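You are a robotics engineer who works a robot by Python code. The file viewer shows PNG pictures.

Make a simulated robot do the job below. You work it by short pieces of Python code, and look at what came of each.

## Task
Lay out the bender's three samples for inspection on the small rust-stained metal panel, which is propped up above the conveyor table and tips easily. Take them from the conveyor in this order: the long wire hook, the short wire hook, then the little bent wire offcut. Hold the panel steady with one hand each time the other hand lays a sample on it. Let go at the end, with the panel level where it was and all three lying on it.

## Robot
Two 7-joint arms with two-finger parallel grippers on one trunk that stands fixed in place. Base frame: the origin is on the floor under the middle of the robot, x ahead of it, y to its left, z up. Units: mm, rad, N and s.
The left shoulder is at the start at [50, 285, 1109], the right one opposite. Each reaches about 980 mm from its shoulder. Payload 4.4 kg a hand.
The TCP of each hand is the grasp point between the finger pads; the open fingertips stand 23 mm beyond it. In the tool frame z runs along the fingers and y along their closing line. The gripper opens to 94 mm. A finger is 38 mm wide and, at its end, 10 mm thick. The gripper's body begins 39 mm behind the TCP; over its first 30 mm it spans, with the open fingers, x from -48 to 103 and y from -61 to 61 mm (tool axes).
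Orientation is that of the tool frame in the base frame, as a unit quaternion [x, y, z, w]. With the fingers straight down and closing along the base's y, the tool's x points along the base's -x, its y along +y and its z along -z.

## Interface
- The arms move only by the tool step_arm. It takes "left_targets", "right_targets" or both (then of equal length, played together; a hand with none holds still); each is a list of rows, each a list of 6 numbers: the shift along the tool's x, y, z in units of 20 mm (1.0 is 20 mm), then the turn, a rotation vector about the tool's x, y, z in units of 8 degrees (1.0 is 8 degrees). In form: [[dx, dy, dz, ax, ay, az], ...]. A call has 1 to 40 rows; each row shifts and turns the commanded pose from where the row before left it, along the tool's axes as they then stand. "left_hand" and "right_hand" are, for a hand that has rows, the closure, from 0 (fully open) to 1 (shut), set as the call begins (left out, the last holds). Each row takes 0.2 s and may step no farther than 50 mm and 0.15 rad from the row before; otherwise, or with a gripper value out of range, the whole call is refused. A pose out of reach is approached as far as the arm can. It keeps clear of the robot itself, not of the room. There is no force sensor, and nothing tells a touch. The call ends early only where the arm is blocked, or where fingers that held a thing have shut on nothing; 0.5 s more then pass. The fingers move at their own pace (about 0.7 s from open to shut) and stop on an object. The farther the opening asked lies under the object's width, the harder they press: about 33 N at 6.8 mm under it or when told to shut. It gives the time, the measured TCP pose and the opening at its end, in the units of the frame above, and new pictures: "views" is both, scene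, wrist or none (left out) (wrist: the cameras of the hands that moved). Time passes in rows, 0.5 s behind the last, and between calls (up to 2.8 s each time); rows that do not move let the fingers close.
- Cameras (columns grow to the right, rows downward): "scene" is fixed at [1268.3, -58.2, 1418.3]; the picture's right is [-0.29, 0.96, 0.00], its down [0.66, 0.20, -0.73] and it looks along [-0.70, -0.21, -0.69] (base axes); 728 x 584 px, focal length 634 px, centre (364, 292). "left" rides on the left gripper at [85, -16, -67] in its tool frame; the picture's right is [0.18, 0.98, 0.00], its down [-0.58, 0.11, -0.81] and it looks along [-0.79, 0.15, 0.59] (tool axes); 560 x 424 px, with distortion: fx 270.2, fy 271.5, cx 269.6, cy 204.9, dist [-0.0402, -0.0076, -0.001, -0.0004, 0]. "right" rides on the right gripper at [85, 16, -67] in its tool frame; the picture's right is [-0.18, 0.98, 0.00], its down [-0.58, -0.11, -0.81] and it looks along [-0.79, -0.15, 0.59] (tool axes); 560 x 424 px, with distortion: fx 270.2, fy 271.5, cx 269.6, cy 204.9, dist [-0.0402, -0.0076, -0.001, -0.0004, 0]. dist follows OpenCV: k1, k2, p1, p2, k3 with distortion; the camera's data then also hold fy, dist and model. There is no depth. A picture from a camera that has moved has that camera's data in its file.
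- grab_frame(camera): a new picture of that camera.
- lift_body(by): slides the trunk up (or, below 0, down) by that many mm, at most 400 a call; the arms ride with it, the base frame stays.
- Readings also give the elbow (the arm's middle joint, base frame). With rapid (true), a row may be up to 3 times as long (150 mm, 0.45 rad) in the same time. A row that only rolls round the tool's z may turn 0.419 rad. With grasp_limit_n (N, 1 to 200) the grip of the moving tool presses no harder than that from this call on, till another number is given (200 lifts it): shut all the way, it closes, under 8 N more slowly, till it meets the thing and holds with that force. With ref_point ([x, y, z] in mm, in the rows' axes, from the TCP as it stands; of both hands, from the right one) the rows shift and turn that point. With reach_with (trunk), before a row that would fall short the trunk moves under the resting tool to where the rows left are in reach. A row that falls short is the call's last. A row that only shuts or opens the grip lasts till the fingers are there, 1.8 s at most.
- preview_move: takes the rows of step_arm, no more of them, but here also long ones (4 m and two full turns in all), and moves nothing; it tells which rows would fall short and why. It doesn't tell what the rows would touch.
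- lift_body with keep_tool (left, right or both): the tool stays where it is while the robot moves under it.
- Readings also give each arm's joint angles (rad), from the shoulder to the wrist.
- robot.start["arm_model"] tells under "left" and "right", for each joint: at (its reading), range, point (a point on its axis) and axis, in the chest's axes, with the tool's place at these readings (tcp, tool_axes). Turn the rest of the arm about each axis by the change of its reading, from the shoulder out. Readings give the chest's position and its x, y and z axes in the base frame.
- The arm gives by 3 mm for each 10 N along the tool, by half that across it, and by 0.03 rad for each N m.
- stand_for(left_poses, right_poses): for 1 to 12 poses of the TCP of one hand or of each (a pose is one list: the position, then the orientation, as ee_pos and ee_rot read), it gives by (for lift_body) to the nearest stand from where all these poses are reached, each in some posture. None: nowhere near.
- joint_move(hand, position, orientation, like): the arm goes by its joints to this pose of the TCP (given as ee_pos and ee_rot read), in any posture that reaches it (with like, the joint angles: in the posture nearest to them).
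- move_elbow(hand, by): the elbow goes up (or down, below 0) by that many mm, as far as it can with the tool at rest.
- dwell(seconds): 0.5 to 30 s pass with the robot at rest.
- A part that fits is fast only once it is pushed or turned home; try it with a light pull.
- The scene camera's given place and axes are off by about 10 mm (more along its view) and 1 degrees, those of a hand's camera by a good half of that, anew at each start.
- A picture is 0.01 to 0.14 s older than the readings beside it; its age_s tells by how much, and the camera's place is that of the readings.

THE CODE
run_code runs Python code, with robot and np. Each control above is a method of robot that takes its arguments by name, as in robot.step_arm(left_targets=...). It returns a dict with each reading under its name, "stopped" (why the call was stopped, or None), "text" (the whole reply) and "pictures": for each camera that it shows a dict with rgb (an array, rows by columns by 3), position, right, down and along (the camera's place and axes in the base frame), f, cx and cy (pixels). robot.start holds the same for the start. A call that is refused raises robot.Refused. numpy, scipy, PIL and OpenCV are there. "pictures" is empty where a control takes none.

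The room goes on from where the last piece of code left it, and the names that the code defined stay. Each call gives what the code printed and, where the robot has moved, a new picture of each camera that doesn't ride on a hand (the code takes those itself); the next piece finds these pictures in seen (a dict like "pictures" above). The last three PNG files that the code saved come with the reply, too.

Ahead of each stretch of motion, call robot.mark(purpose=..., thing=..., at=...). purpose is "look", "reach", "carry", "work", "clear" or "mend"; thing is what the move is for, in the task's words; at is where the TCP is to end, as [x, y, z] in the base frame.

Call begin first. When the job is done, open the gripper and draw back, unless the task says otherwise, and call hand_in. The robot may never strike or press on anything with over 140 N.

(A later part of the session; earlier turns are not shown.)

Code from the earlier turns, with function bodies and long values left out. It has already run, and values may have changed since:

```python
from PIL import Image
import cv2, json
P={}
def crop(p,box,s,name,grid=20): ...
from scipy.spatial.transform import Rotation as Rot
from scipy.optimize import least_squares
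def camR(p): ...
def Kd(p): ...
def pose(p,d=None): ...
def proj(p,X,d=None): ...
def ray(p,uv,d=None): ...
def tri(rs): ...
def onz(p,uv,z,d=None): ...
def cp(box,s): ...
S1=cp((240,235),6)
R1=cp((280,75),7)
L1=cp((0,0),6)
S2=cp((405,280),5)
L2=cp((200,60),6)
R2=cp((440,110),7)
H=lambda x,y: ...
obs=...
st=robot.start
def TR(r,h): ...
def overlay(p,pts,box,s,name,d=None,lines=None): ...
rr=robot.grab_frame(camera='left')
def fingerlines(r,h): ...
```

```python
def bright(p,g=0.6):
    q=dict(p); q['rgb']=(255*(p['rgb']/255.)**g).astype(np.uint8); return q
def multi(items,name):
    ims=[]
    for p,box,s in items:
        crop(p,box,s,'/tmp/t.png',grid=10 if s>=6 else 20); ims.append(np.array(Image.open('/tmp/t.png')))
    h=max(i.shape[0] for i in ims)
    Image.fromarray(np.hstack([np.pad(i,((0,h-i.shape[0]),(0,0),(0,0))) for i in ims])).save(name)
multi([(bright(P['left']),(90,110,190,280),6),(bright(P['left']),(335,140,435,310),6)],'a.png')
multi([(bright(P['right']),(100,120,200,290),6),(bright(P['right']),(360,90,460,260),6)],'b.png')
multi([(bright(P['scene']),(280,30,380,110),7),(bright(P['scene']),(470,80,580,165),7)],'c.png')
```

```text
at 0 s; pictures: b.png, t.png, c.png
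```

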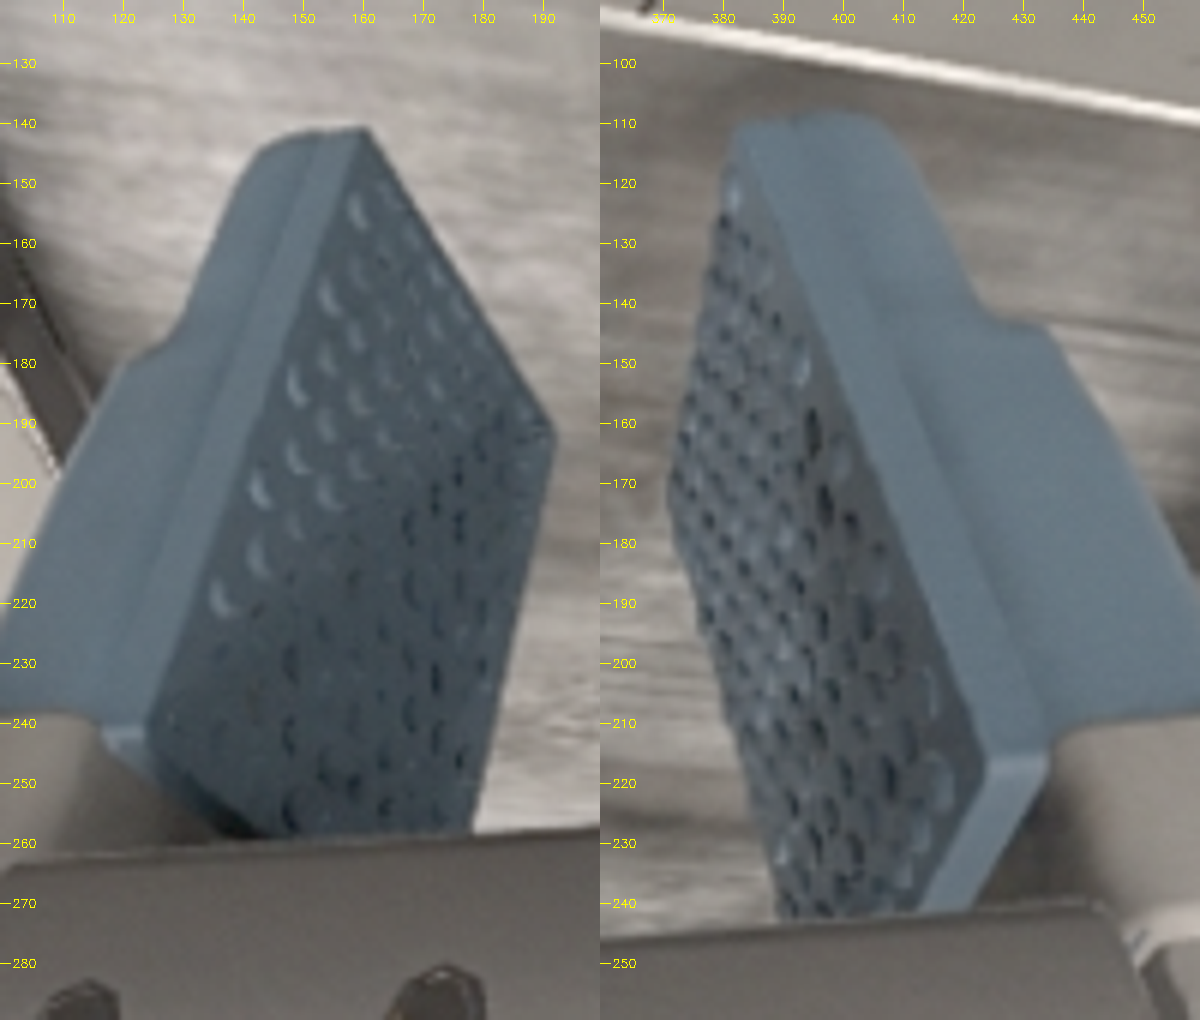

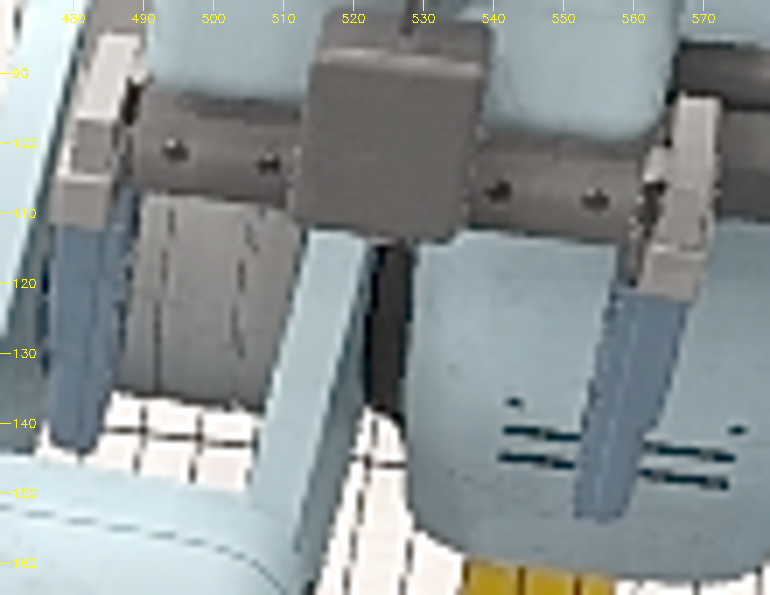

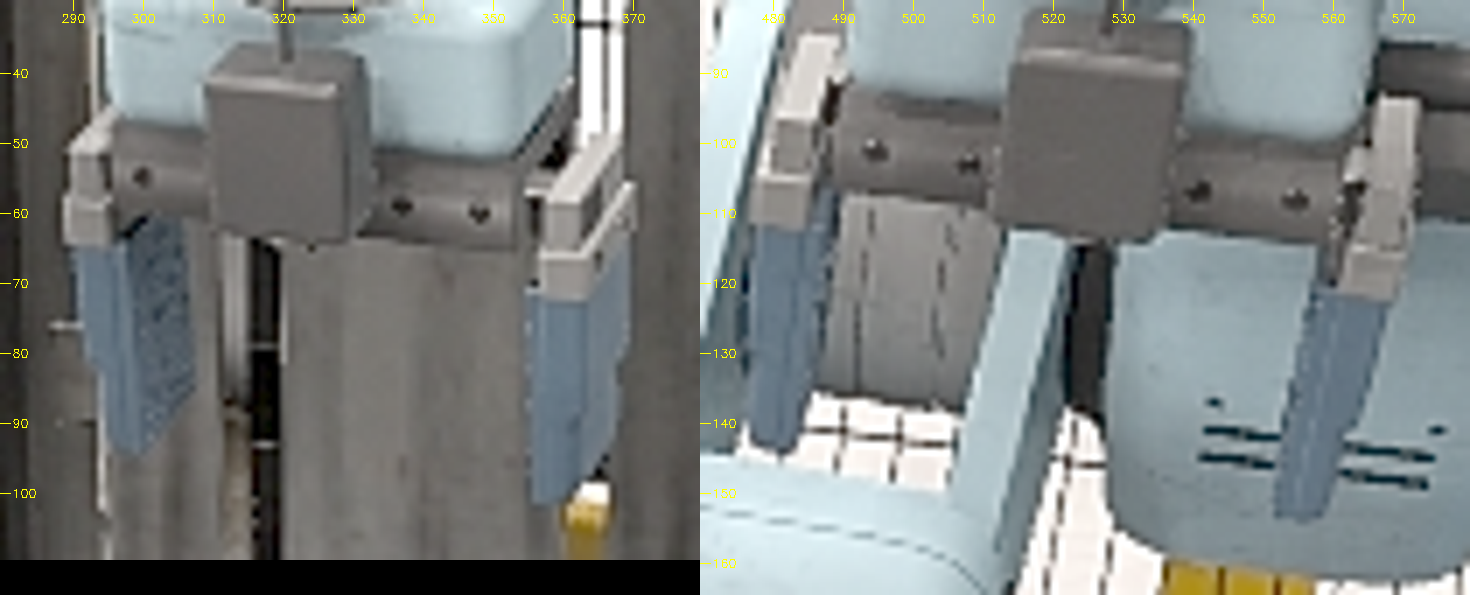

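View /workdir/runs/start0/a.png

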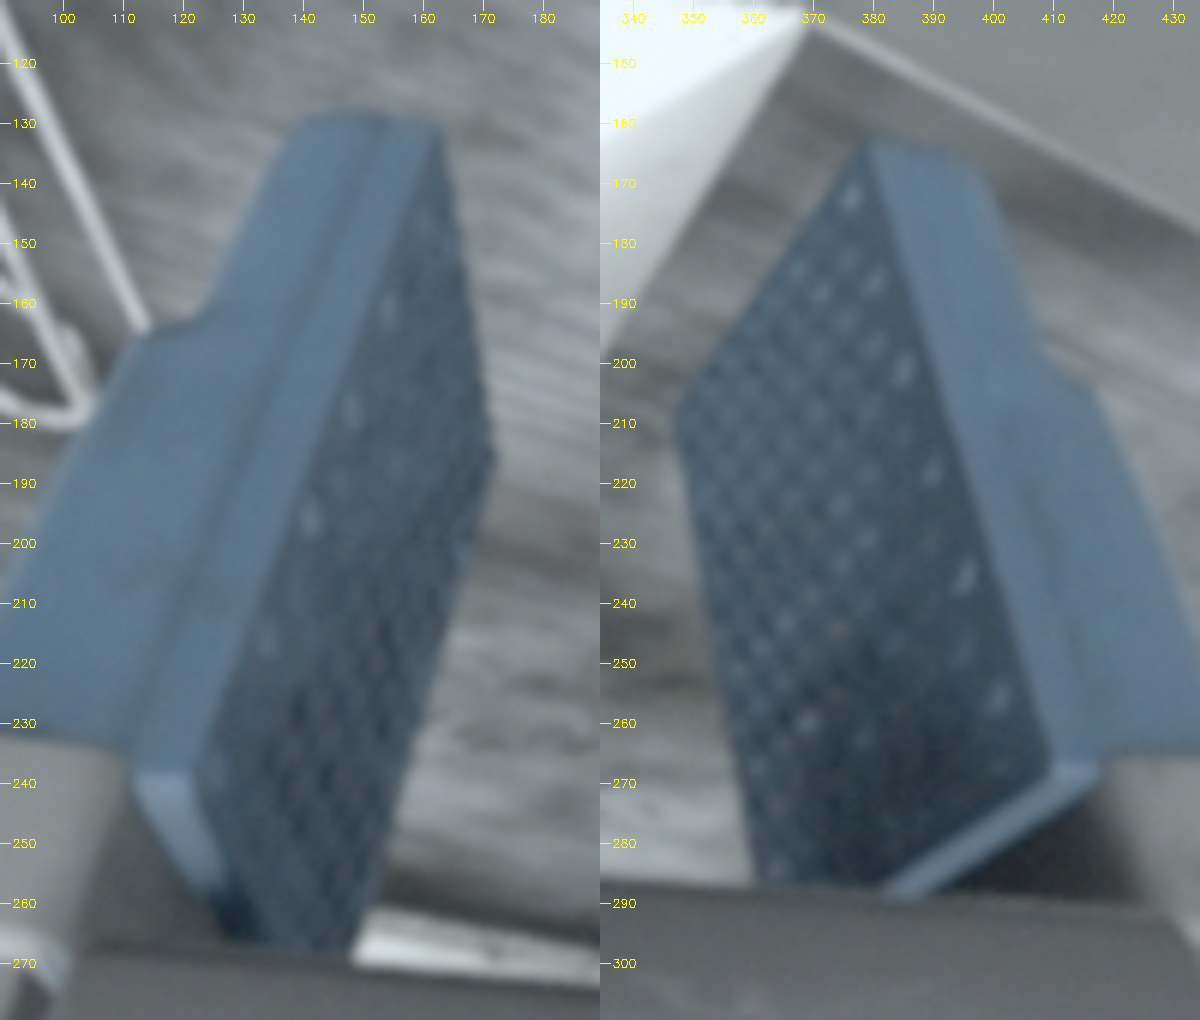

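```python
FR={'scene':('scene',P['scene']),'left':('left',P['left']),'right':('right',P['right'])}
La=cp((90,110),6);Lb=lambda X,Y:cp((335,140),6)(X-600,Y)
Ra=cp((100,120),6);Rb=lambda X,Y:cp((360,90),6)(X-600,Y)
L3=cp((40,100),3);R3=cp((60,90),3)
Sa=cp((280,30),7);Sb=lambda X,Y:cp((470,80),7)(X-700,Y)
# gripper features in tool frame: (kind, side)
gobs={'left':{('tn',-1):La(440,122),('tf',-1):La(497,458),('rn',-1):La(190,775),('tn',1):Lb(868,138),('tf',1):Lb(672,415),('rn',1):Lb(1055,765),
   ('b2',-1):L3(247,608),('b1',-1):L3(472,627),('b1',1):L3(964,657),('b2',1):L3(1138,665)},
 'right':{('tn',-1):Ra(368,126),('tf',-1):Ra(559,432),('rn',-1):Ra(143,730),('tn',1):Rb(732,122),('tf',1):Rb(664,495),('rn',1):Rb(988,762),
   ('b2',-1):R3(156,605),('b1',-1):R3(337,599),('b1',1):R3(854,574),('b2',1):R3(1091,558)}}
def toolcam(h):
    s=-1 if h=='left' else 1
    q=dict(P[h]); q['position']=np.array([85,16*s,-67.]); q['right']=np.array([-.1855*s,.9826,0]); q['down']=np.array([-.5823,-.1095*s,-.8056]); q['along']=np.array([-.7915,-.15*s,.5924]); return q
TC={h:toolcam(h) for h in('left','right')}
def gpt(k,s,g):
    xa,zr,xb,zb,y1,y2,dw=g
    return {'tn':[xa,s*(47+dw),23],'tf':[-xa,s*(47+dw),23],'rn':[xa,s*(47+dw),zr],'b1':[xb,s*y1,zb],'b2':[xb,s*y2,zb],'c1':[-xb,s*y1,zb],'c2':[-xb,s*y2,zb]}[k]
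sg=[(st,'right','tf',-1,Sa(140,458)),(st,'right','tf',1,Sa(531,503)),(st,'left','tf',-1,Sb(795,453)),(st,'left','tf',1,Sb(1274,518)),
    (st,'right','c2',-1,Sa(142,177)),(st,'right','c1',1,Sa(402,206)),(st,'right','c2',1,Sa(479,213)),
    (st,'left','c2',-1,Sb(876,151)),(st,'left','c1',-1,Sb(969,163)),(st,'left','c1',1,Sb(1198,190)),(st,'left','c2',1,Sb(1296,200))]
level={'panel':['s1','s2','s3','s4','s5','s6','s7','s8'],'long':['long_endA','long_endB','long_kinkB']}
def BA(obs,level,verbose=True,sig={}):
    names=list(obs); fr=[f for f in FR if FR[f][0]!='scene']
    X0=np.array([tri([ray(FR[f][1],uv) for f,uv in obs[k].items()])[0] for k in names])
    x0=np.r_[np.zeros(18),[19,-25,25,-48,22,40,0],np.zeros(6*len(fr)),X0.ravel()]
    def un(x):
        D=dict(zip(['scene','left','right'],x[:18].reshape(3,6)*[1,1,1,.001,.001,.001]))
        E=x[25:25+6*len(fr)].reshape(-1,6)
        DF={f:D[FR[f][0]]+(E[fr.index(f)]*[1,1,1,.001,.001,.001] if f in fr else 0) for f in FR}
        return D,x[18:25],DF,dict(zip(names,x[25+6*len(fr):].reshape(-1,3))),E
    byf={f:[k for k in names if f in obs[k]] for f in FR}
    def res(x,show=False):
        D,g,DF,X,E=un(x); r=[]
        for f,ks in byf.items():
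            if not ks: continue
            e=proj(FR[f][1],np.array([X[k] for k in ks]),DF[f])-np.array([obs[k][f] for k in ks])
            if show: print(f,'rms',np.sqrt((e**2).mean()).round(2),[(k,q.round(1).tolist()) for k,q in zip(ks,e) if abs(q).max()>1])
            r.append((e/np.array([sig.get(k,.5) for k in ks])[:,None]).ravel())
        for h in gobs:
            e=proj(TC[h],np.array([gpt(k,s,g) for k,s in gobs[h]]),D[h])-np.array(list(gobs[h].values())); r.append(e.ravel()/.8)
            if show: print('grip',h,np.sqrt((e**2).mean()).round(2))
        for rd,h,k,s,uv in sg:
            t,R=TR(rd,h); e=proj(P['scene'],R@gpt(k,s,g)+t,D['scene'])[0]-uv; r.append(e/1.0)
            if show: print('sg',h,k,s,e)
        r.append(x[:18]/np.array([6,6,10,10,10,10,4,4,6,6,6,6,4,4,6,6,6,6])); r.append([(g[0]-19)/1,g[6]/.7]); r.append((E/[.7,.7,.7,1.5,1.5,1.5]).ravel())
        for ks in level.values():
            z=np.array([X[k][2] for k in ks]); r.append((z-z.mean())/.5)
        return np.concatenate(r)
    s=least_squares(res,x0,loss='soft_l1',f_scale=2)
    D,g,DF,X,E=un(s.x)
    if verbose:
        res(s.x,True); print('g',g); C=np.sqrt(np.diag(np.linalg.inv(s.jac.T@s.jac)))
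        for c in D: print(c,D[c][:3],np.degrees(D[c][3:]).round(2).tolist())
        for k,c in zip(names,C[25+6*len(fr):].reshape(-1,3)): print(k,X[k],c)
    return D,DF,X
sig={'long_top':2,'long_bot':2,'seam':2,'bolt':1.5,'pA':1,'pB':1,'pC':1,'pD':1}
D,DF,X=BA(obs,level,sig=sig)
```

```text
scene rms 0.38 [('long_top', [2.0, 0.1])]
left rms 0.22 []
right rms 0.37 [('long_top', [-1.2, 0.4])]
grip left 0.29
grip right 0.29
sg right tf -1 [ 0.8 -0.4]
sg right tf 1 [ 0.3 -0.5]
sg left tf -1 [0.1 0.6]
sg left tf 1 [-0.1 -0.1]
sg right c2 -1 [ 0.  -0.3]
sg right c1 1 [ 0.  -0.7]
sg right c2 1 [ 0.  -0.6]
sg left c2 -1 [-0.2  0.4]
sg left c1 -1 [-0.1  0.1]
sg left c1 1 [ 0.2 -0.1]
sg left c2 1 [-0.1  0. ]
g [ 18.4 -28.   25.7 -48.1  21.7  39.5   0.8]
scene [-3.4 -2.9  4. ] [-0.0, 0.07, 1.47]
left [ 2.2 -7.1 -8.5] [-0.14, -0.88, -0.55]
right [-1.5  1.  -5.5] [-0.19, 0.36, -0.86]
long_endA [ 619.  -344.6  705.4] [1.5 1.1 1.2]
long_endB [ 625.9 -357.8  705.2] [1.3 1.1 1.2]
short_endA [ 633.5 -363.3  708.6] [1.3 1.1 1.2]
short_endB [ 638.7 -377.1  706.6] [1.3 1.1 1.2]
short_kinkB [ 701.1 -364.   707.2] [1.5 1.2 1.3]
short_kinkB2 [ 686.4 -377.5  704.7] [1.4 1.2 1.3]
long_kinkB [ 700.6 -353.2  704.9] [1.5 1.2 1.2]
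long_top [ 439.9 -344.1  705.7] [2.8 2.4 3.6]
long_bot [ 808.5 -321.5  704. ] [3.7 3.  4.3]
pA [ 549.  -117.9  745.8] [1.5 1.1 1.5]
pB [549.   80.2 745.5] [1.8 1.5 1.8]
pC [847.   79.9 745.8] [2.2 1.6 2. ]
pD [ 846.  -118.1  744.3] [2.3 1.6 2.3]
s1 [623.6 -68.9 746.8] [1.3 0.9 1. ]
s2 [647.6 -65.6 746.6] [1.4 0.9 1. ]
s3 [ 653.4 -103.5  746.6] [1.4 0.9 1. ]
s4 [583.8 -68.  746.8] [1.2 0.8 1. ]
s5 [581.3 -34.7 746.8] [1.3 0.9 1. ]
s6 [740.5 -93.6 746.5] [1.6 1.1 1.1]
s7 [810.7  38.8 746.4] [1.8 1.2 1.1]
s8 [733.6 -51.6 746.4] [1.6 1.1 1.1]
w1 [522.8  -9.6 729.2] [1.3 0.9 1.3]
w2 [514.   11.5 736.5] [1.3 1.  1.2]
w3 [520.   43.8 739.6] [1.3 1.  1.2]
w4 [472.9 -20.6 752.3] [1.1 0.9 1.2]
bolt [ 376.1 -706.2  739.3] [2.1 3.3 3.1]
seam [ 436.7 -295.1  726.4] [2.8 2.1 3.3]
at 0 s; pictures: none, as the robot has not moved
```

```python
def ortho(p,d,z,xr,yr,s,name=None,grid=50):
    # image: up = +x, left = +y
    xs=np.arange(xr[1],xr[0],-1/s); ys=np.arange(yr[1],yr[0],-1/s)
    G=np.stack(np.meshgrid(xs,ys,indexing='ij'),-1); G=np.concatenate([G,np.full(G.shape[:2]+(1,),z)],-1)
    uv=proj(p,G.reshape(-1,3),d).reshape(G.shape[0],G.shape[1],2).astype(np.float32)
    R,t=pose(p,d); c=(G-t)@R; bad=(c[...,2]<=0)|(np.hypot(c[...,0],c[...,1])>1.7*c[...,2]); uv[bad]=-100
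    a=cv2.remap(p['rgb'],uv[...,0],uv[...,1],cv2.INTER_CUBIC); b=a.copy()
    for x in range(int(np.ceil(xr[0]/grid))*grid,int(xr[1]),grid):
        r=int(round((xr[1]-x)*s)); cv2.line(b,(0,r),(b.shape[1],r),(0,255,255),1)
    for y in range(int(np.ceil(yr[0]/grid))*grid,int(yr[1]),grid):
        c=int(round((yr[1]-y)*s)); cv2.line(b,(c,0),(c,b.shape[0]),(0,255,255),1)
    a=cv2.addWeighted(a,.75,b,.25,0)
    for x in range(int(np.ceil(xr[0]/grid))*grid,int(xr[1]),grid): cv2.putText(a,str(x),(2,int((xr[1]-x)*s)-2),0,.4,(255,255,0),1)
    for y in range(int(np.ceil(yr[0]/grid))*grid,int(yr[1]),grid): cv2.putText(a,str(y),(int((yr[1]-y)*s)+2,12),0,.4,(255,255,0),1)
    if name: Image.fromarray(a).save(name)
    return a
ortho(P['scene'],D['scene'],705,(250,1000),(-800,300),1.3,'a.png')
ortho(P['scene'],D['scene'],705.5,(420,830),(-420,-270),3,'b.png',grid=20)
crop(P['scene'],(80,245,170,300),10,'c.png',grid=10)
print(onz(P['scene'],S2(938,1135),736,D['scene']),onz(P['scene'],S2(101,933),736,D['scene']),onz(P['right'],R2(301,270),736,D['right']))
```

```text
[849.7  79.1 736. ] [ 848.4 -116.5  736. ] [ 546.2 -118.9  736. ]
at 0 s; pictures: a.png, b.png, c.png
```

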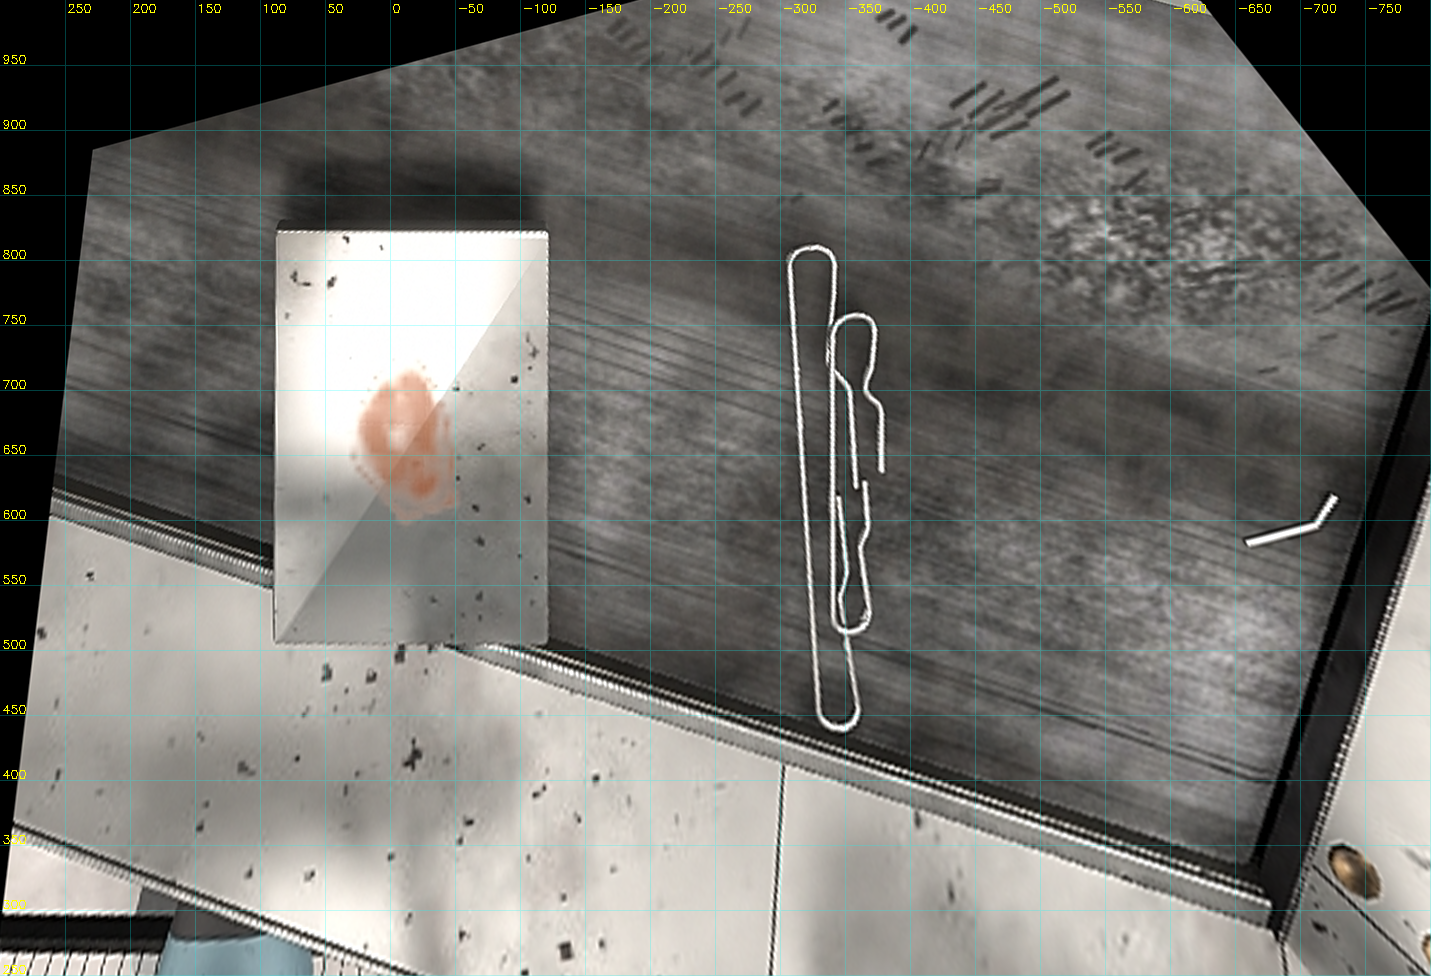

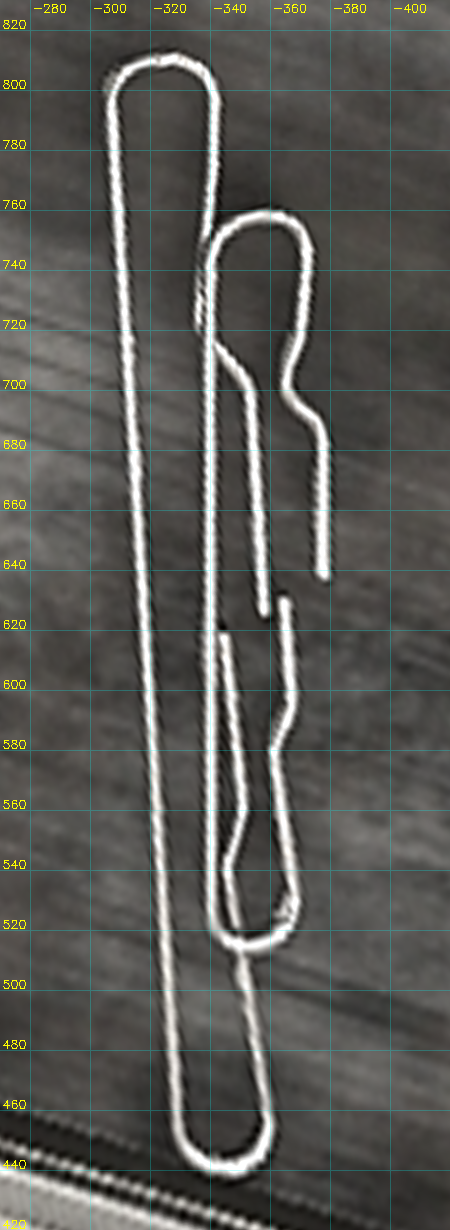

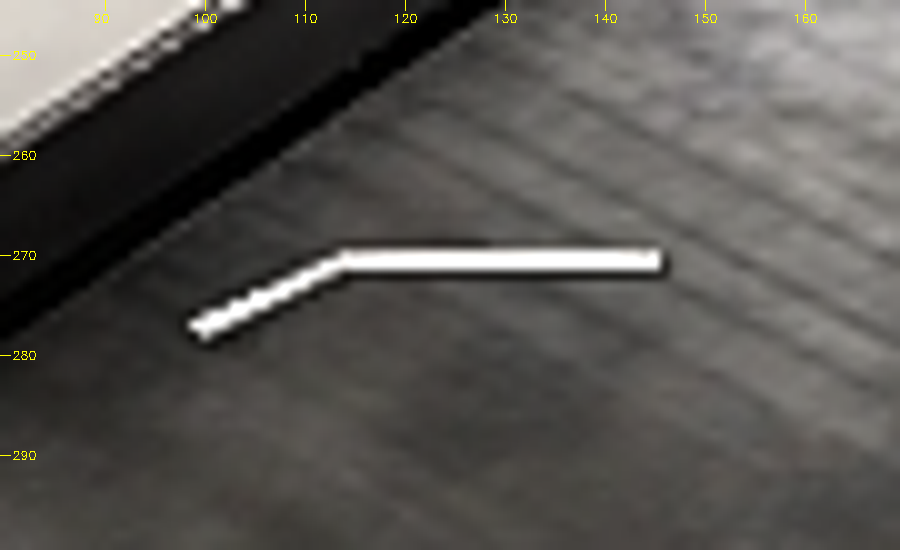

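```python
import time
from scipy.spatial.transform import Slerp
R0=np.diag([-1.,1,-1])
def rot(ax,deg): return Rot.from_euler(ax,deg,degrees=True).as_matrix()
def rows_from(p0,Rr,poses):
    out=[];p=np.array(p0,float);R=Rr
    for q,Q in poses:
        out.append(np.r_[R.T@(np.array(q)-p)/20,np.degrees(Rot.from_matrix(R.T@Q).as_rotvec())/8].tolist()); p=np.array(q,float);R=Q
    return out
def quat(R): return Rot.from_matrix(R).as_quat().tolist()
CMD={h:(TR(st,h)[0],TR(st,h)[1]) for h in('left','right')}
RL=rot('x',-68)@R0
print(RL.round(2).tolist())
def line(p0,Ra,p1,Rb,n):
    sl=Slerp([0,1],Rot.from_matrix([Ra,Rb])); return [(np.array(p0)+(np.array(p1)-p0)*u,sl(u).as_matrix()) for u in np.arange(1,n+1)/n]
ps=line(*CMD['left'],[700,160,830],RL,14)+line(np.array([700,160,830]),RL,[700,125,765],RL,3)+line(np.array([700,125,765]),RL,[700,84,747],RL,3)
print(robot.preview_move(left_targets=rows_from(*CMD['left'],ps))['text'])
Rg=rot('z',3.7)@R0; Rt=rot('z',3.7)@rot('x',45)@R0; Ro=rot('z',-74)@R0
ps=[([625,-318,800],Rg),([625,-318,726],Rg),([625,-320,770],Rt),([660,-200,830],Rg),([698,20,830],R0),([698,20,770],R0),([698,20,830],R0),([590,-688,830],Ro),([590,-688,726],Ro),([590,-688,830],Ro),([698,-90,830],R0)]
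print(robot.preview_move(right_targets=rows_from(*CMD['right'],ps))['text'])
# wall plane from spots
W=np.array([X[k] for k in['w1','w2','w3','w4','seam']]); c=W.mean(0); n=np.linalg.svd(W-c)[2][2]; n*=np.sign(n[2]); print(c,n.round(3).tolist())
for uv in [H(826,337),H(1456,567),H(494,216),H(1200,679),H(1456,788)]:
    t,v=ray(P['scene'],uv,D['scene']); print(t+v*((c-t)@n)/(v@n))
```

```text
[[-1.0, 0.0, 0.0], [0.0, 0.37, -0.93], [0.0, -0.93, -0.37]]
every row is in reach
every row is in reach
[493.3 -54.  736.8] [0.441, -0.142, 0.886]
[ 301.6 -255.8  799.8]
[477.6 247.1 792.7]
[ 169.2 -634.5  805.1]
[566.5  86.9 722.9]
[623.8 254.5 721.2]
at 0 s; pictures: scene
```

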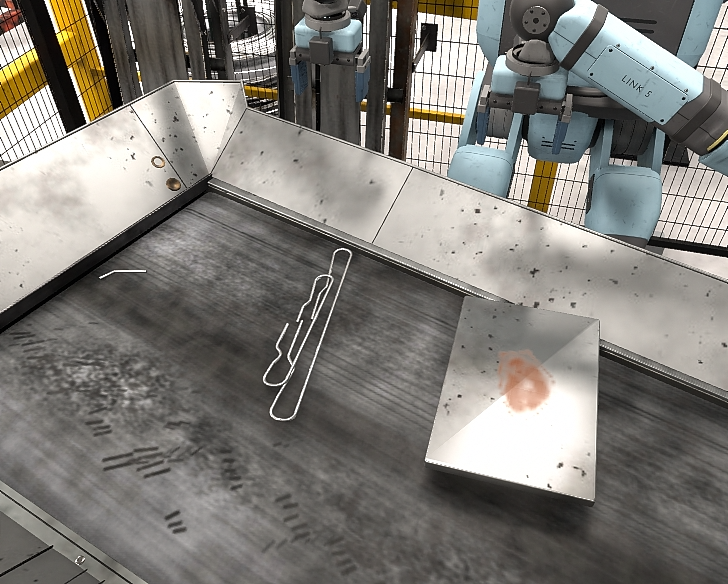

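```python
from scipy.interpolate import PchipInterpolator, CubicSpline
def path(h,wps,n=None,v=32,w=7.0,start=None):
    p0,Ra=start or CMD[h]
    Ps=np.array([p0]+[np.array(q,float) for q,_ in wps]); Rs=[Ra]+[Q for _,Q in wps]
    rv=np.array([Rot.from_matrix(Q@Ra.T).as_rotvec() for Q in Rs])
    seg=np.array([max(np.linalg.norm(Ps[i+1]-Ps[i])/v,np.degrees(Rot.from_matrix(Rs[i].T@Rs[i+1]).magnitude())/w,1e-3) for i in range(len(wps))])
    s=np.r_[0,np.cumsum(seg)]
    fp=PchipInterpolator(s,Ps); frv=PchipInterpolator(s,rv)
    u=np.linspace(0,s[-1],600); c=np.r_[0,np.cumsum(np.maximum(np.linalg.norm(np.diff(fp(u),axis=0),axis=1)/v,np.degrees(np.linalg.norm(np.diff(frv(u),axis=0),axis=1))/w)+1e-9)]
    if n is None: n=int(np.ceil(c[-1]))+2
    k=np.arange(n); sp=np.minimum(1,np.minimum(k+1,n-k)/3.); f=np.cumsum(sp)/sp.sum()
    uu=np.interp(f*c[-1],c,u)
    return [(fp(a),Rot.from_rotvec(frv(a)).as_matrix()@Ra) for a in uu]
LAST=[st]
def go(left=None,right=None,views='wrist',**kw):
    a={}
    for h,ps in(('left',left),('right',right)):
        if ps is not None: a[h+'_targets']=rows_from(*CMD[h],ps)
    r=robot.step_arm(views=views,**a,**kw); LAST[0]=r
    for h,ps in(('left',left),('right',right)):
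        if ps is not None:
            CMD[h]=(np.array(ps[-1][0],float),ps[-1][1])
            t,R=TR(r,h); print(h,'cmd',CMD[h][0],'err',t-CMD[h][0],'rot err',np.degrees(Rot.from_matrix(R@CMD[h][1].T).as_rotvec()).round(2).tolist())
    print(r['text']); return r
def clo(w): return 1-w/94.
def save(p,name,s=2): Image.fromarray(p['rgb']).resize((p['rgb'].shape[1]*s,p['rgb'].shape[0]*s),Image.LANCZOS).save(name)
for uv in [L3(78,738),L3(1238,787),L3(188,503),L3(1172,578)]:
    t,v=ray(TC['left'],uv,D['left']); print('rail corner',t+v*(25.7-t[0])/v[0])
pl=path('left',[([570,70,940],rot('x',-38)@R0),([690,150,860],RL)],n=16)
pr=path('right',[([520,-345,915],rot('z',2.5)@R0),([625,-318,800],Rg)],n=16)
robot.mark(purpose='reach',thing='long wire hook (right hand) and the panel edge (left hand)',at=[625,-318,800])
r=go(pl,pr,left_hand=clo(38),right_hand=clo(22))
P1=r['pictures']; r1=r
save(P1['left'],'a.png');save(P1['right'],'b.png')
```

```text
rail corner [ 25.7 -48.5 -58.5]
rail corner [ 25.7  46.5 -58.4]
rail corner [ 25.7 -46.9 -39.9]
rail corner [ 25.7  46.2 -39.4]
left cmd [690. 150. 860.] err [ 2.  -1.1 -1.5] rot err [0.02, -0.03, -0.25]
right cmd [ 625. -318.  800.] err [ 1.3 -0.1 -1.7] rot err [-0.12, 0.11, -0.03]
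t: 3.9
left_ee_pos: [692.0, 148.9, 858.5]
left_ee_rot: [0.002, 0.829, -0.559, -0.001]
left_width: 38.2
left_joint angles: [0.805, 0.482, -0.703, 1.335, 1.881, -1.22, 0.374]
left_elbow: [330.8, 467.2, 858.1]
right_ee_pos: [626.3, -318.1, 798.3]
right_ee_rot: [-0.032, 0.999, -0.001, -0.001]
right_width: 21.8
right_joint angles: [0.956, 0.771, -1.047, 1.62, 1.145, -1.655, 0.651]
right_elbow: [309.6, -563.5, 935.4]
left joints allow a turn about the tool's z of: [3.316, -2.967]
right joints allow a turn about the tool's z of: [2.618, -3.665]
trunk travel left (down, up): [-189.0, 375.0]
chest position: [0.1, 0.6, 1109.3]
chest axes: [[1.0, 0.0, 0.0], [0.0, 1.0, 0.0001], [0.0, -0.0001, 1.0]]
at 4 s; pictures: scene, a.png, b.png
```

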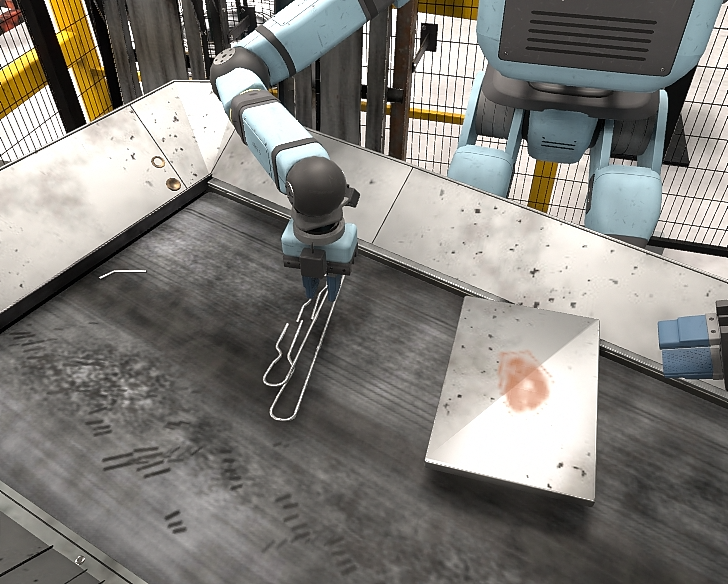

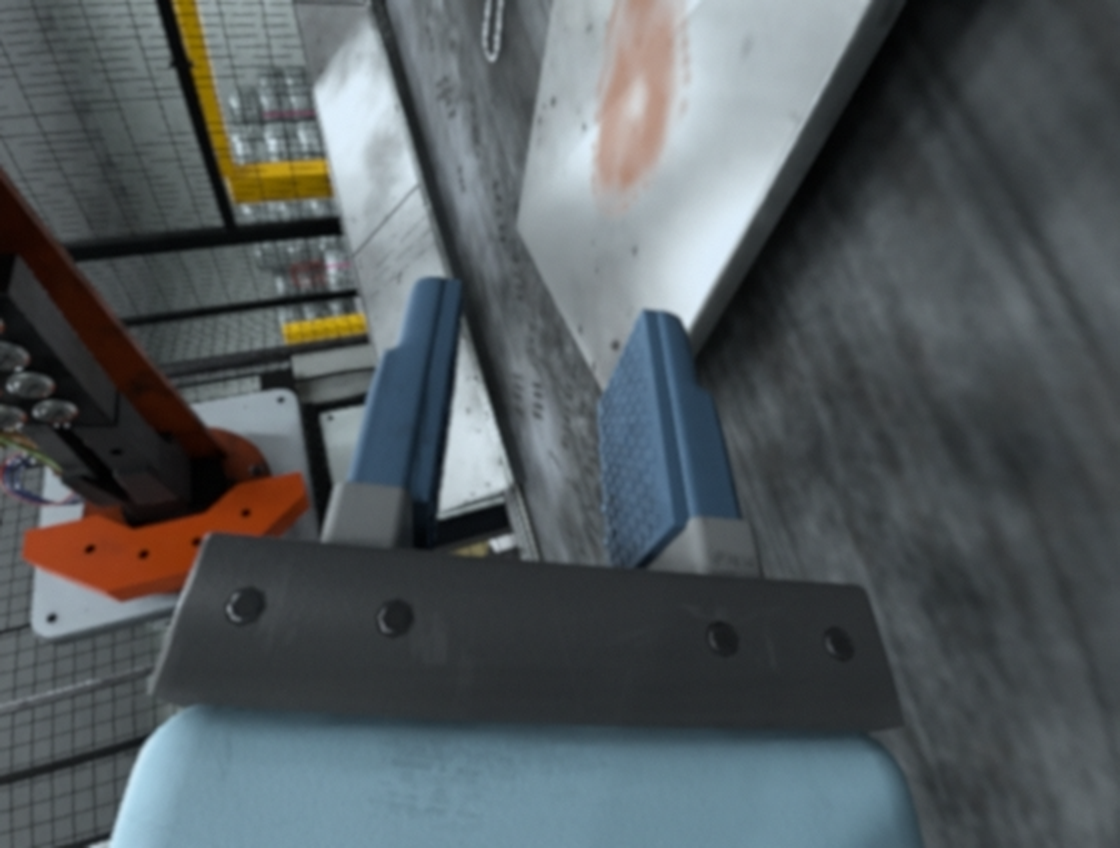

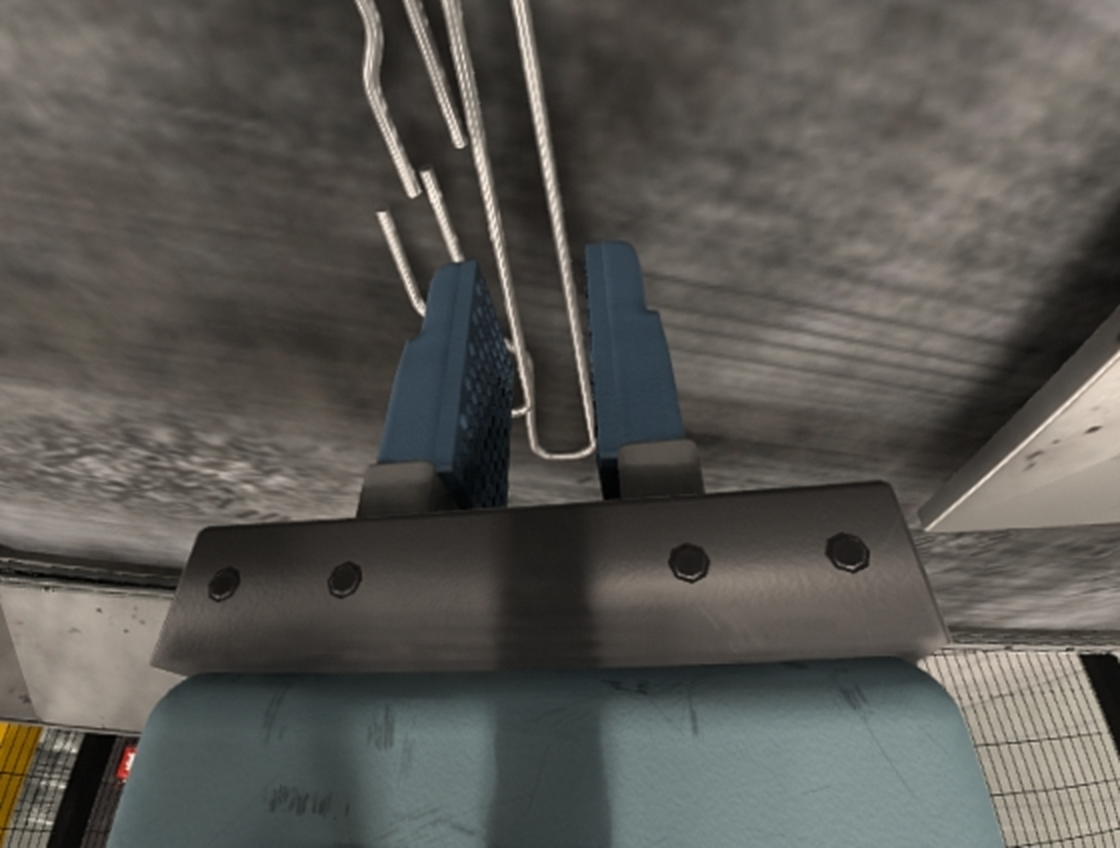

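```python
P1b={c:robot.grab_frame(camera=c)['pictures'][c] for c in('left','right','scene')}
for c in('left','right'): print(P1[c]['position'],P1b[c]['position'],np.abs(P1[c]['rgb'].astype(int)-P1b[c]['rgb']).mean())
crop(P1b['right'],(170,0,320,240),5,'a.png')
crop(P1b['left'],(230,0,470,210),5,'b.png')
crop(P1b['right'],(440,140,560,280),7,'c.png')
```

```text
[605.8 205.8 898.9] [605.8 205.8 898.9] 5.181942104672057
[ 540.2 -307.   865.5] [ 540.2 -307.   865.5] 6.064160770440251
at 4 s; pictures: a.png, b.png, c.png
```

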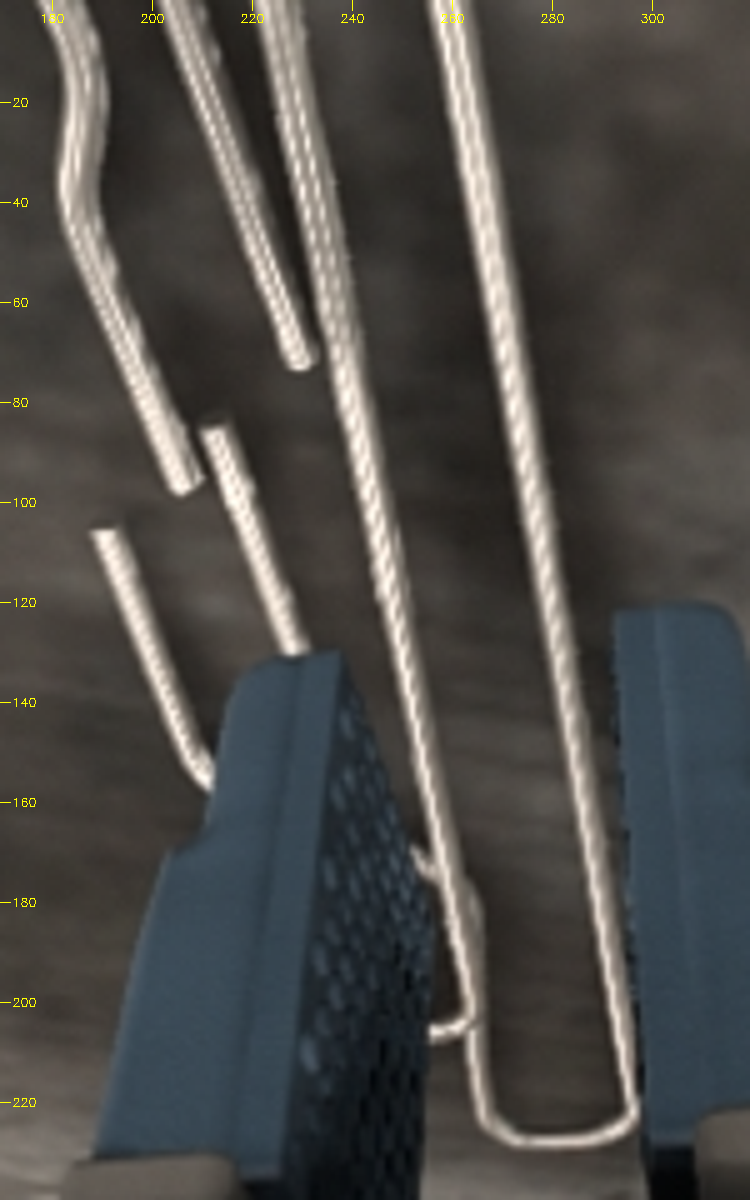

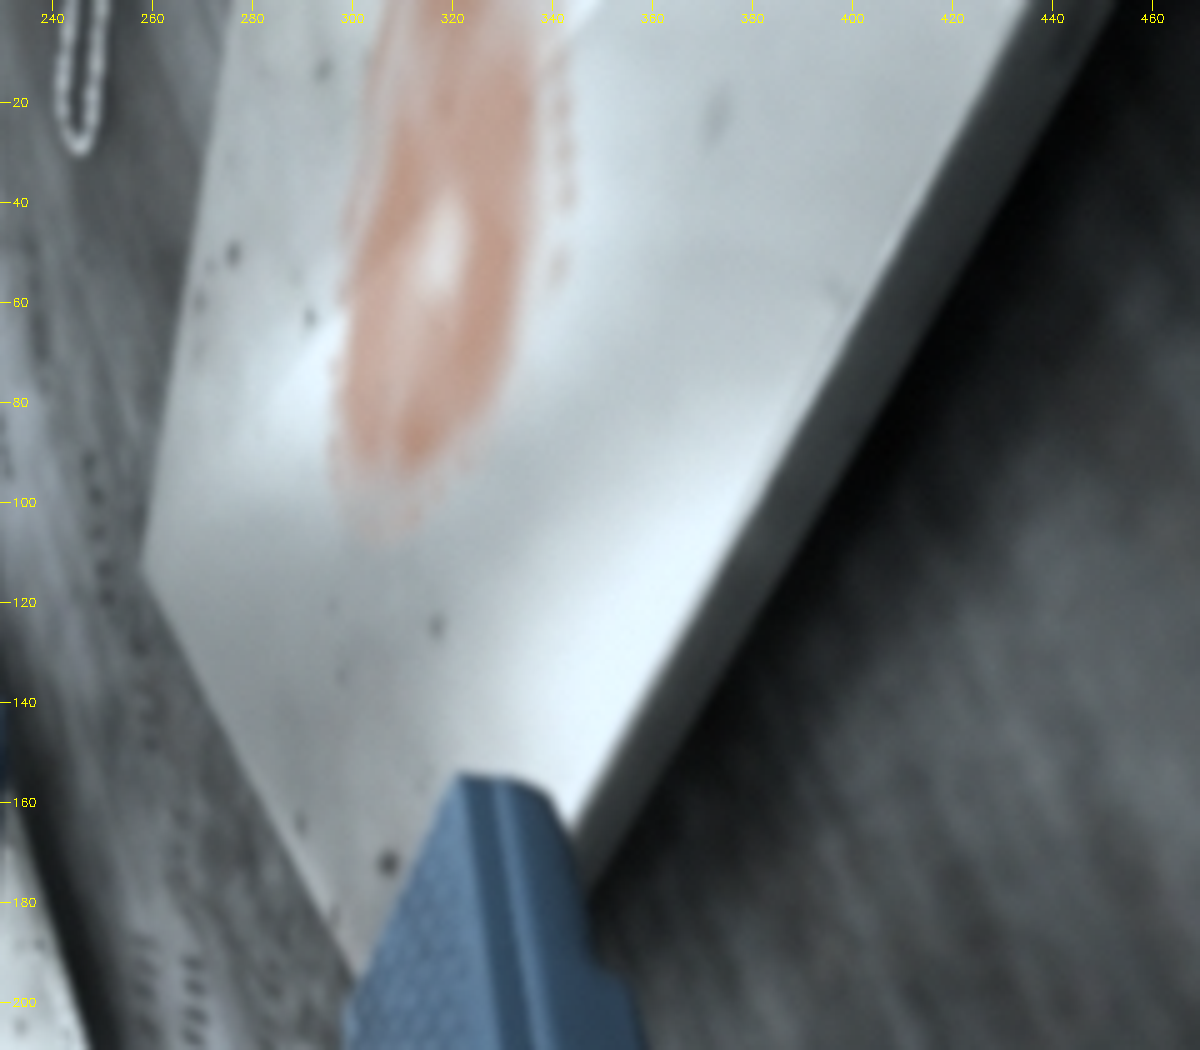

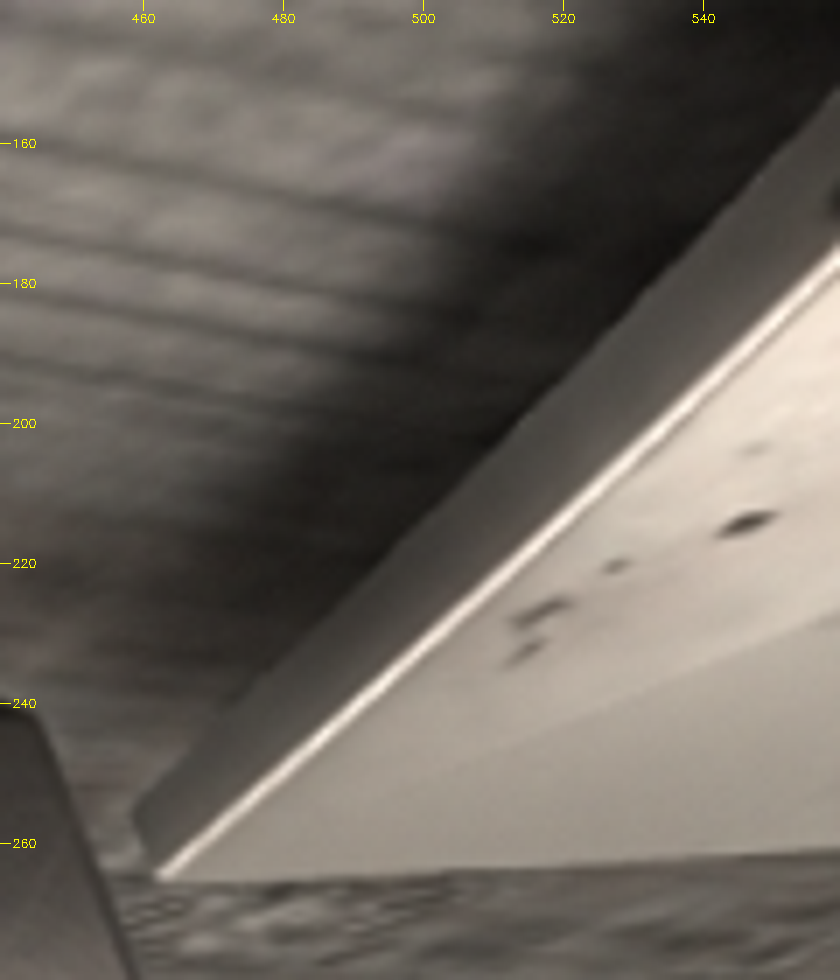

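```python
FR['r1']=('right',P1b['right']);FR['l1']=('left',P1b['left'])
A=cp((170,0),5);B=cp((230,0),5);C=cp((440,140),7)
obs['long_endA']['r1']=A(302,362);obs['long_endB']['r1']=A(214,421);obs['short_endA']['r1']=A(188,486);obs['short_endB']['r1']=A(104,524)
obs['long_bot']['r1']=A(555,1140)
obs['s6']['l1']=B(234,254);obs['s8']['l1']=B(310,318);obs['s7']['l1']=B(388,863);obs['pD']['l1']=B(140,570)
obs['s6']['r1']=C(746,523);obs['pD']['r1']=C(157,882)
obs['s9']={'scene':S2(225,596),'r1':C(616,567),'l1':B(209,267)}
obs['s10']={'scene':S2(732,727),'l1':B(436,627),'right':R2(507,785),'left':L2(567,950)}
obs['s11']={'scene':S2(391,460),'l1':B(322,69),'left':L2(298,793)}
level['panel']+=['s9','s10','s11']
for k in['long_endA','long_endB','short_endA','short_endB']: sig[k]=.8
D,DF,X=BA(obs,level,sig=sig)
for f in DF: print(f,(DF[f]-D[FR[f][0]])[:3])
zl=X['long_endA'][2]
print('long spine edges')
for a,b,y in[(428,474,10),(485,527,300),(545,580,630),(593,619,930)]:
    print(onz(P1b['right'],A(a,y),zl,DF['r1']),onz(P1b['right'],A(b,y),zl,DF['r1']))
print('short spine edges')
for a,b,y in[(262,308,10),(318,361,300),(384,418,630),(443,470,930)]:
    print(onz(P1b['right'],A(a,y),zl+4.5,DF['r1']),onz(P1b['right'],A(b,y),zl+4.5,DF['r1']))
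zt=X['s1'][2]
for a,b in[((1022,10),(1112,10)),((800,410),(872,410)),((585,810),(636,810))]:
    e=onz(P1b['left'],B(*a),zt-.7,DF['l1']); t,v=ray(P1b['left'],B(*b),DF['l1']); print('edge',e,t+v*(e[1]-t[1])/v[1])
```

```text
scene rms 0.48 [('long_top', [1.9, 0.1]), ('long_bot', [-2.4, -0.6])]
left rms 0.23 []
right rms 0.33 [('long_top', [-1.2, 0.4])]
r1 rms 0.53 [('long_bot', [2.0, -0.5])]
l1 rms 0.17 []
grip left 0.3
grip right 0.27
sg right tf -1 [ 0.6 -0.4]
sg right tf 1 [ 0.2 -0.5]
sg left tf -1 [0.  0.8]
sg left tf 1 [0.  0.1]
sg right c2 -1 [-0.1 -0.4]
sg right c1 1 [-0.1 -0.8]
sg right c2 1 [-0.  -0.7]
sg left c2 -1 [-0.2  0.4]
sg left c1 -1 [-0.1  0.2]
sg left c1 1 [ 0.3 -0. ]
sg left c2 1 [0.1 0.1]
g [ 18.4 -28.1  25.8 -48.2  21.7  39.5   0.9]
scene [-3.1 -2.9  5.1] [0.02, 0.07, 1.41]
left [ 2.2 -7.1 -8.7] [-0.15, -0.84, -0.52]
right [-1.6  1.1 -5.8] [-0.18, 0.42, -0.89]
long_endA [ 619.  -344.1  705. ] [0.9 0.8 1. ]
long_endB [ 625.6 -357.3  704.9] [0.9 0.8 1. ]
short_endA [ 632.6 -362.4  708.2] [1.  0.9 1.2]
short_endB [ 638.1 -376.3  706.3] [1.  0.9 1.2]
short_kinkB [ 700.5 -363.5  707.1] [1.1 1.  1. ]
short_kinkB2 [ 685.8 -377.   704.5] [1.  0.9 1. ]
long_kinkB [ 700.  -352.7  704.6] [1.1 0.9 0.9]
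long_top [ 439.4 -344.   705.7] [2.8 2.4 3.5]
long_bot [ 807.7 -323.6  703.9] [2.8 2.2 2.4]
pA [ 548.4 -117.7  745.9] [1.3 1.  1.3]
pB [548.4  80.1 745.8] [1.5 1.3 1.6]
pC [846.   80.  745.8] [1.7 1.3 1.7]
pD [ 845.7 -117.6  744.8] [1.4 1.1 1.1]
s1 [622.9 -68.7 746.8] [1.  0.7 0.7]
s2 [646.9 -65.4 746.6] [1.  0.7 0.7]
s3 [ 652.8 -103.3  746.6] [1.  0.7 0.7]
s4 [583.2 -67.9 746.8] [1.  0.7 0.7]
s5 [580.7 -34.6 746.9] [1.  0.7 0.7]
s6 [739.7 -93.4 746.3] [1.  0.8 0.7]
s7 [809.8  39.  746.4] [1.2 0.8 0.8]
s8 [732.8 -51.4 746.4] [1.  0.8 0.7]
w1 [522.2  -9.5 729.5] [1.  0.7 1.1]
w2 [513.4  11.5 736.8] [1.  0.8 1.1]
w3 [519.4  43.8 739.9] [1.  0.8 1. ]
w4 [472.4 -20.6 752.6] [0.9 0.7 1.1]
bolt [ 375.9 -705.8  739.3] [2.  3.1 3. ]
seam [ 436.3 -295.   726.5] [2.7 2.1 3.3]
s9 [ 748.2 -104.7  746.5] [1.  0.8 0.7]
s10 [754.8  25.5 746.5] [1.  0.8 0.7]
s11 [691.  -69.4 746.6] [1.  0.8 0.7]
scene [0. 0. 0.]
left [ 0.1 -0.2 -0.4]
right [ 0.2 -0.   0.3]
r1 [-0.3  0.5 -0.6]
l1 [0.3 0.3 0.2]
long spine edges
[ 583.1 -322.8  705. ] [ 583.6 -318.1  705. ]
[ 613.7 -320.3  705. ] [ 614.2 -315.3  705. ]
[ 662.7 -317.   705. ] [ 663.2 -311.8  705. ]
[ 731.9 -313.3  705. ] [ 732.3 -308.4  705. ]
short spine edges
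[ 580.  -339.2  709.5] [ 580.6 -334.5  709.5]
[ 609.6 -339.6  709.5] [ 610.1 -334.5  709.5]
[ 657.  -339.9  709.5] [ 657.5 -335.   709.5]
[ 724.  -340.7  709.5] [ 724.5 -335.7  709.5]
edge [626.8  80.5 746.1] [625.3  80.5 732.1]
edge [675.1  79.8 746.1] [675.5  79.8 732.4]
edge [750.4  81.  746.1] [752.9  81.  733.4]
at 4 s; pictures: none, as the robot has not moved
```

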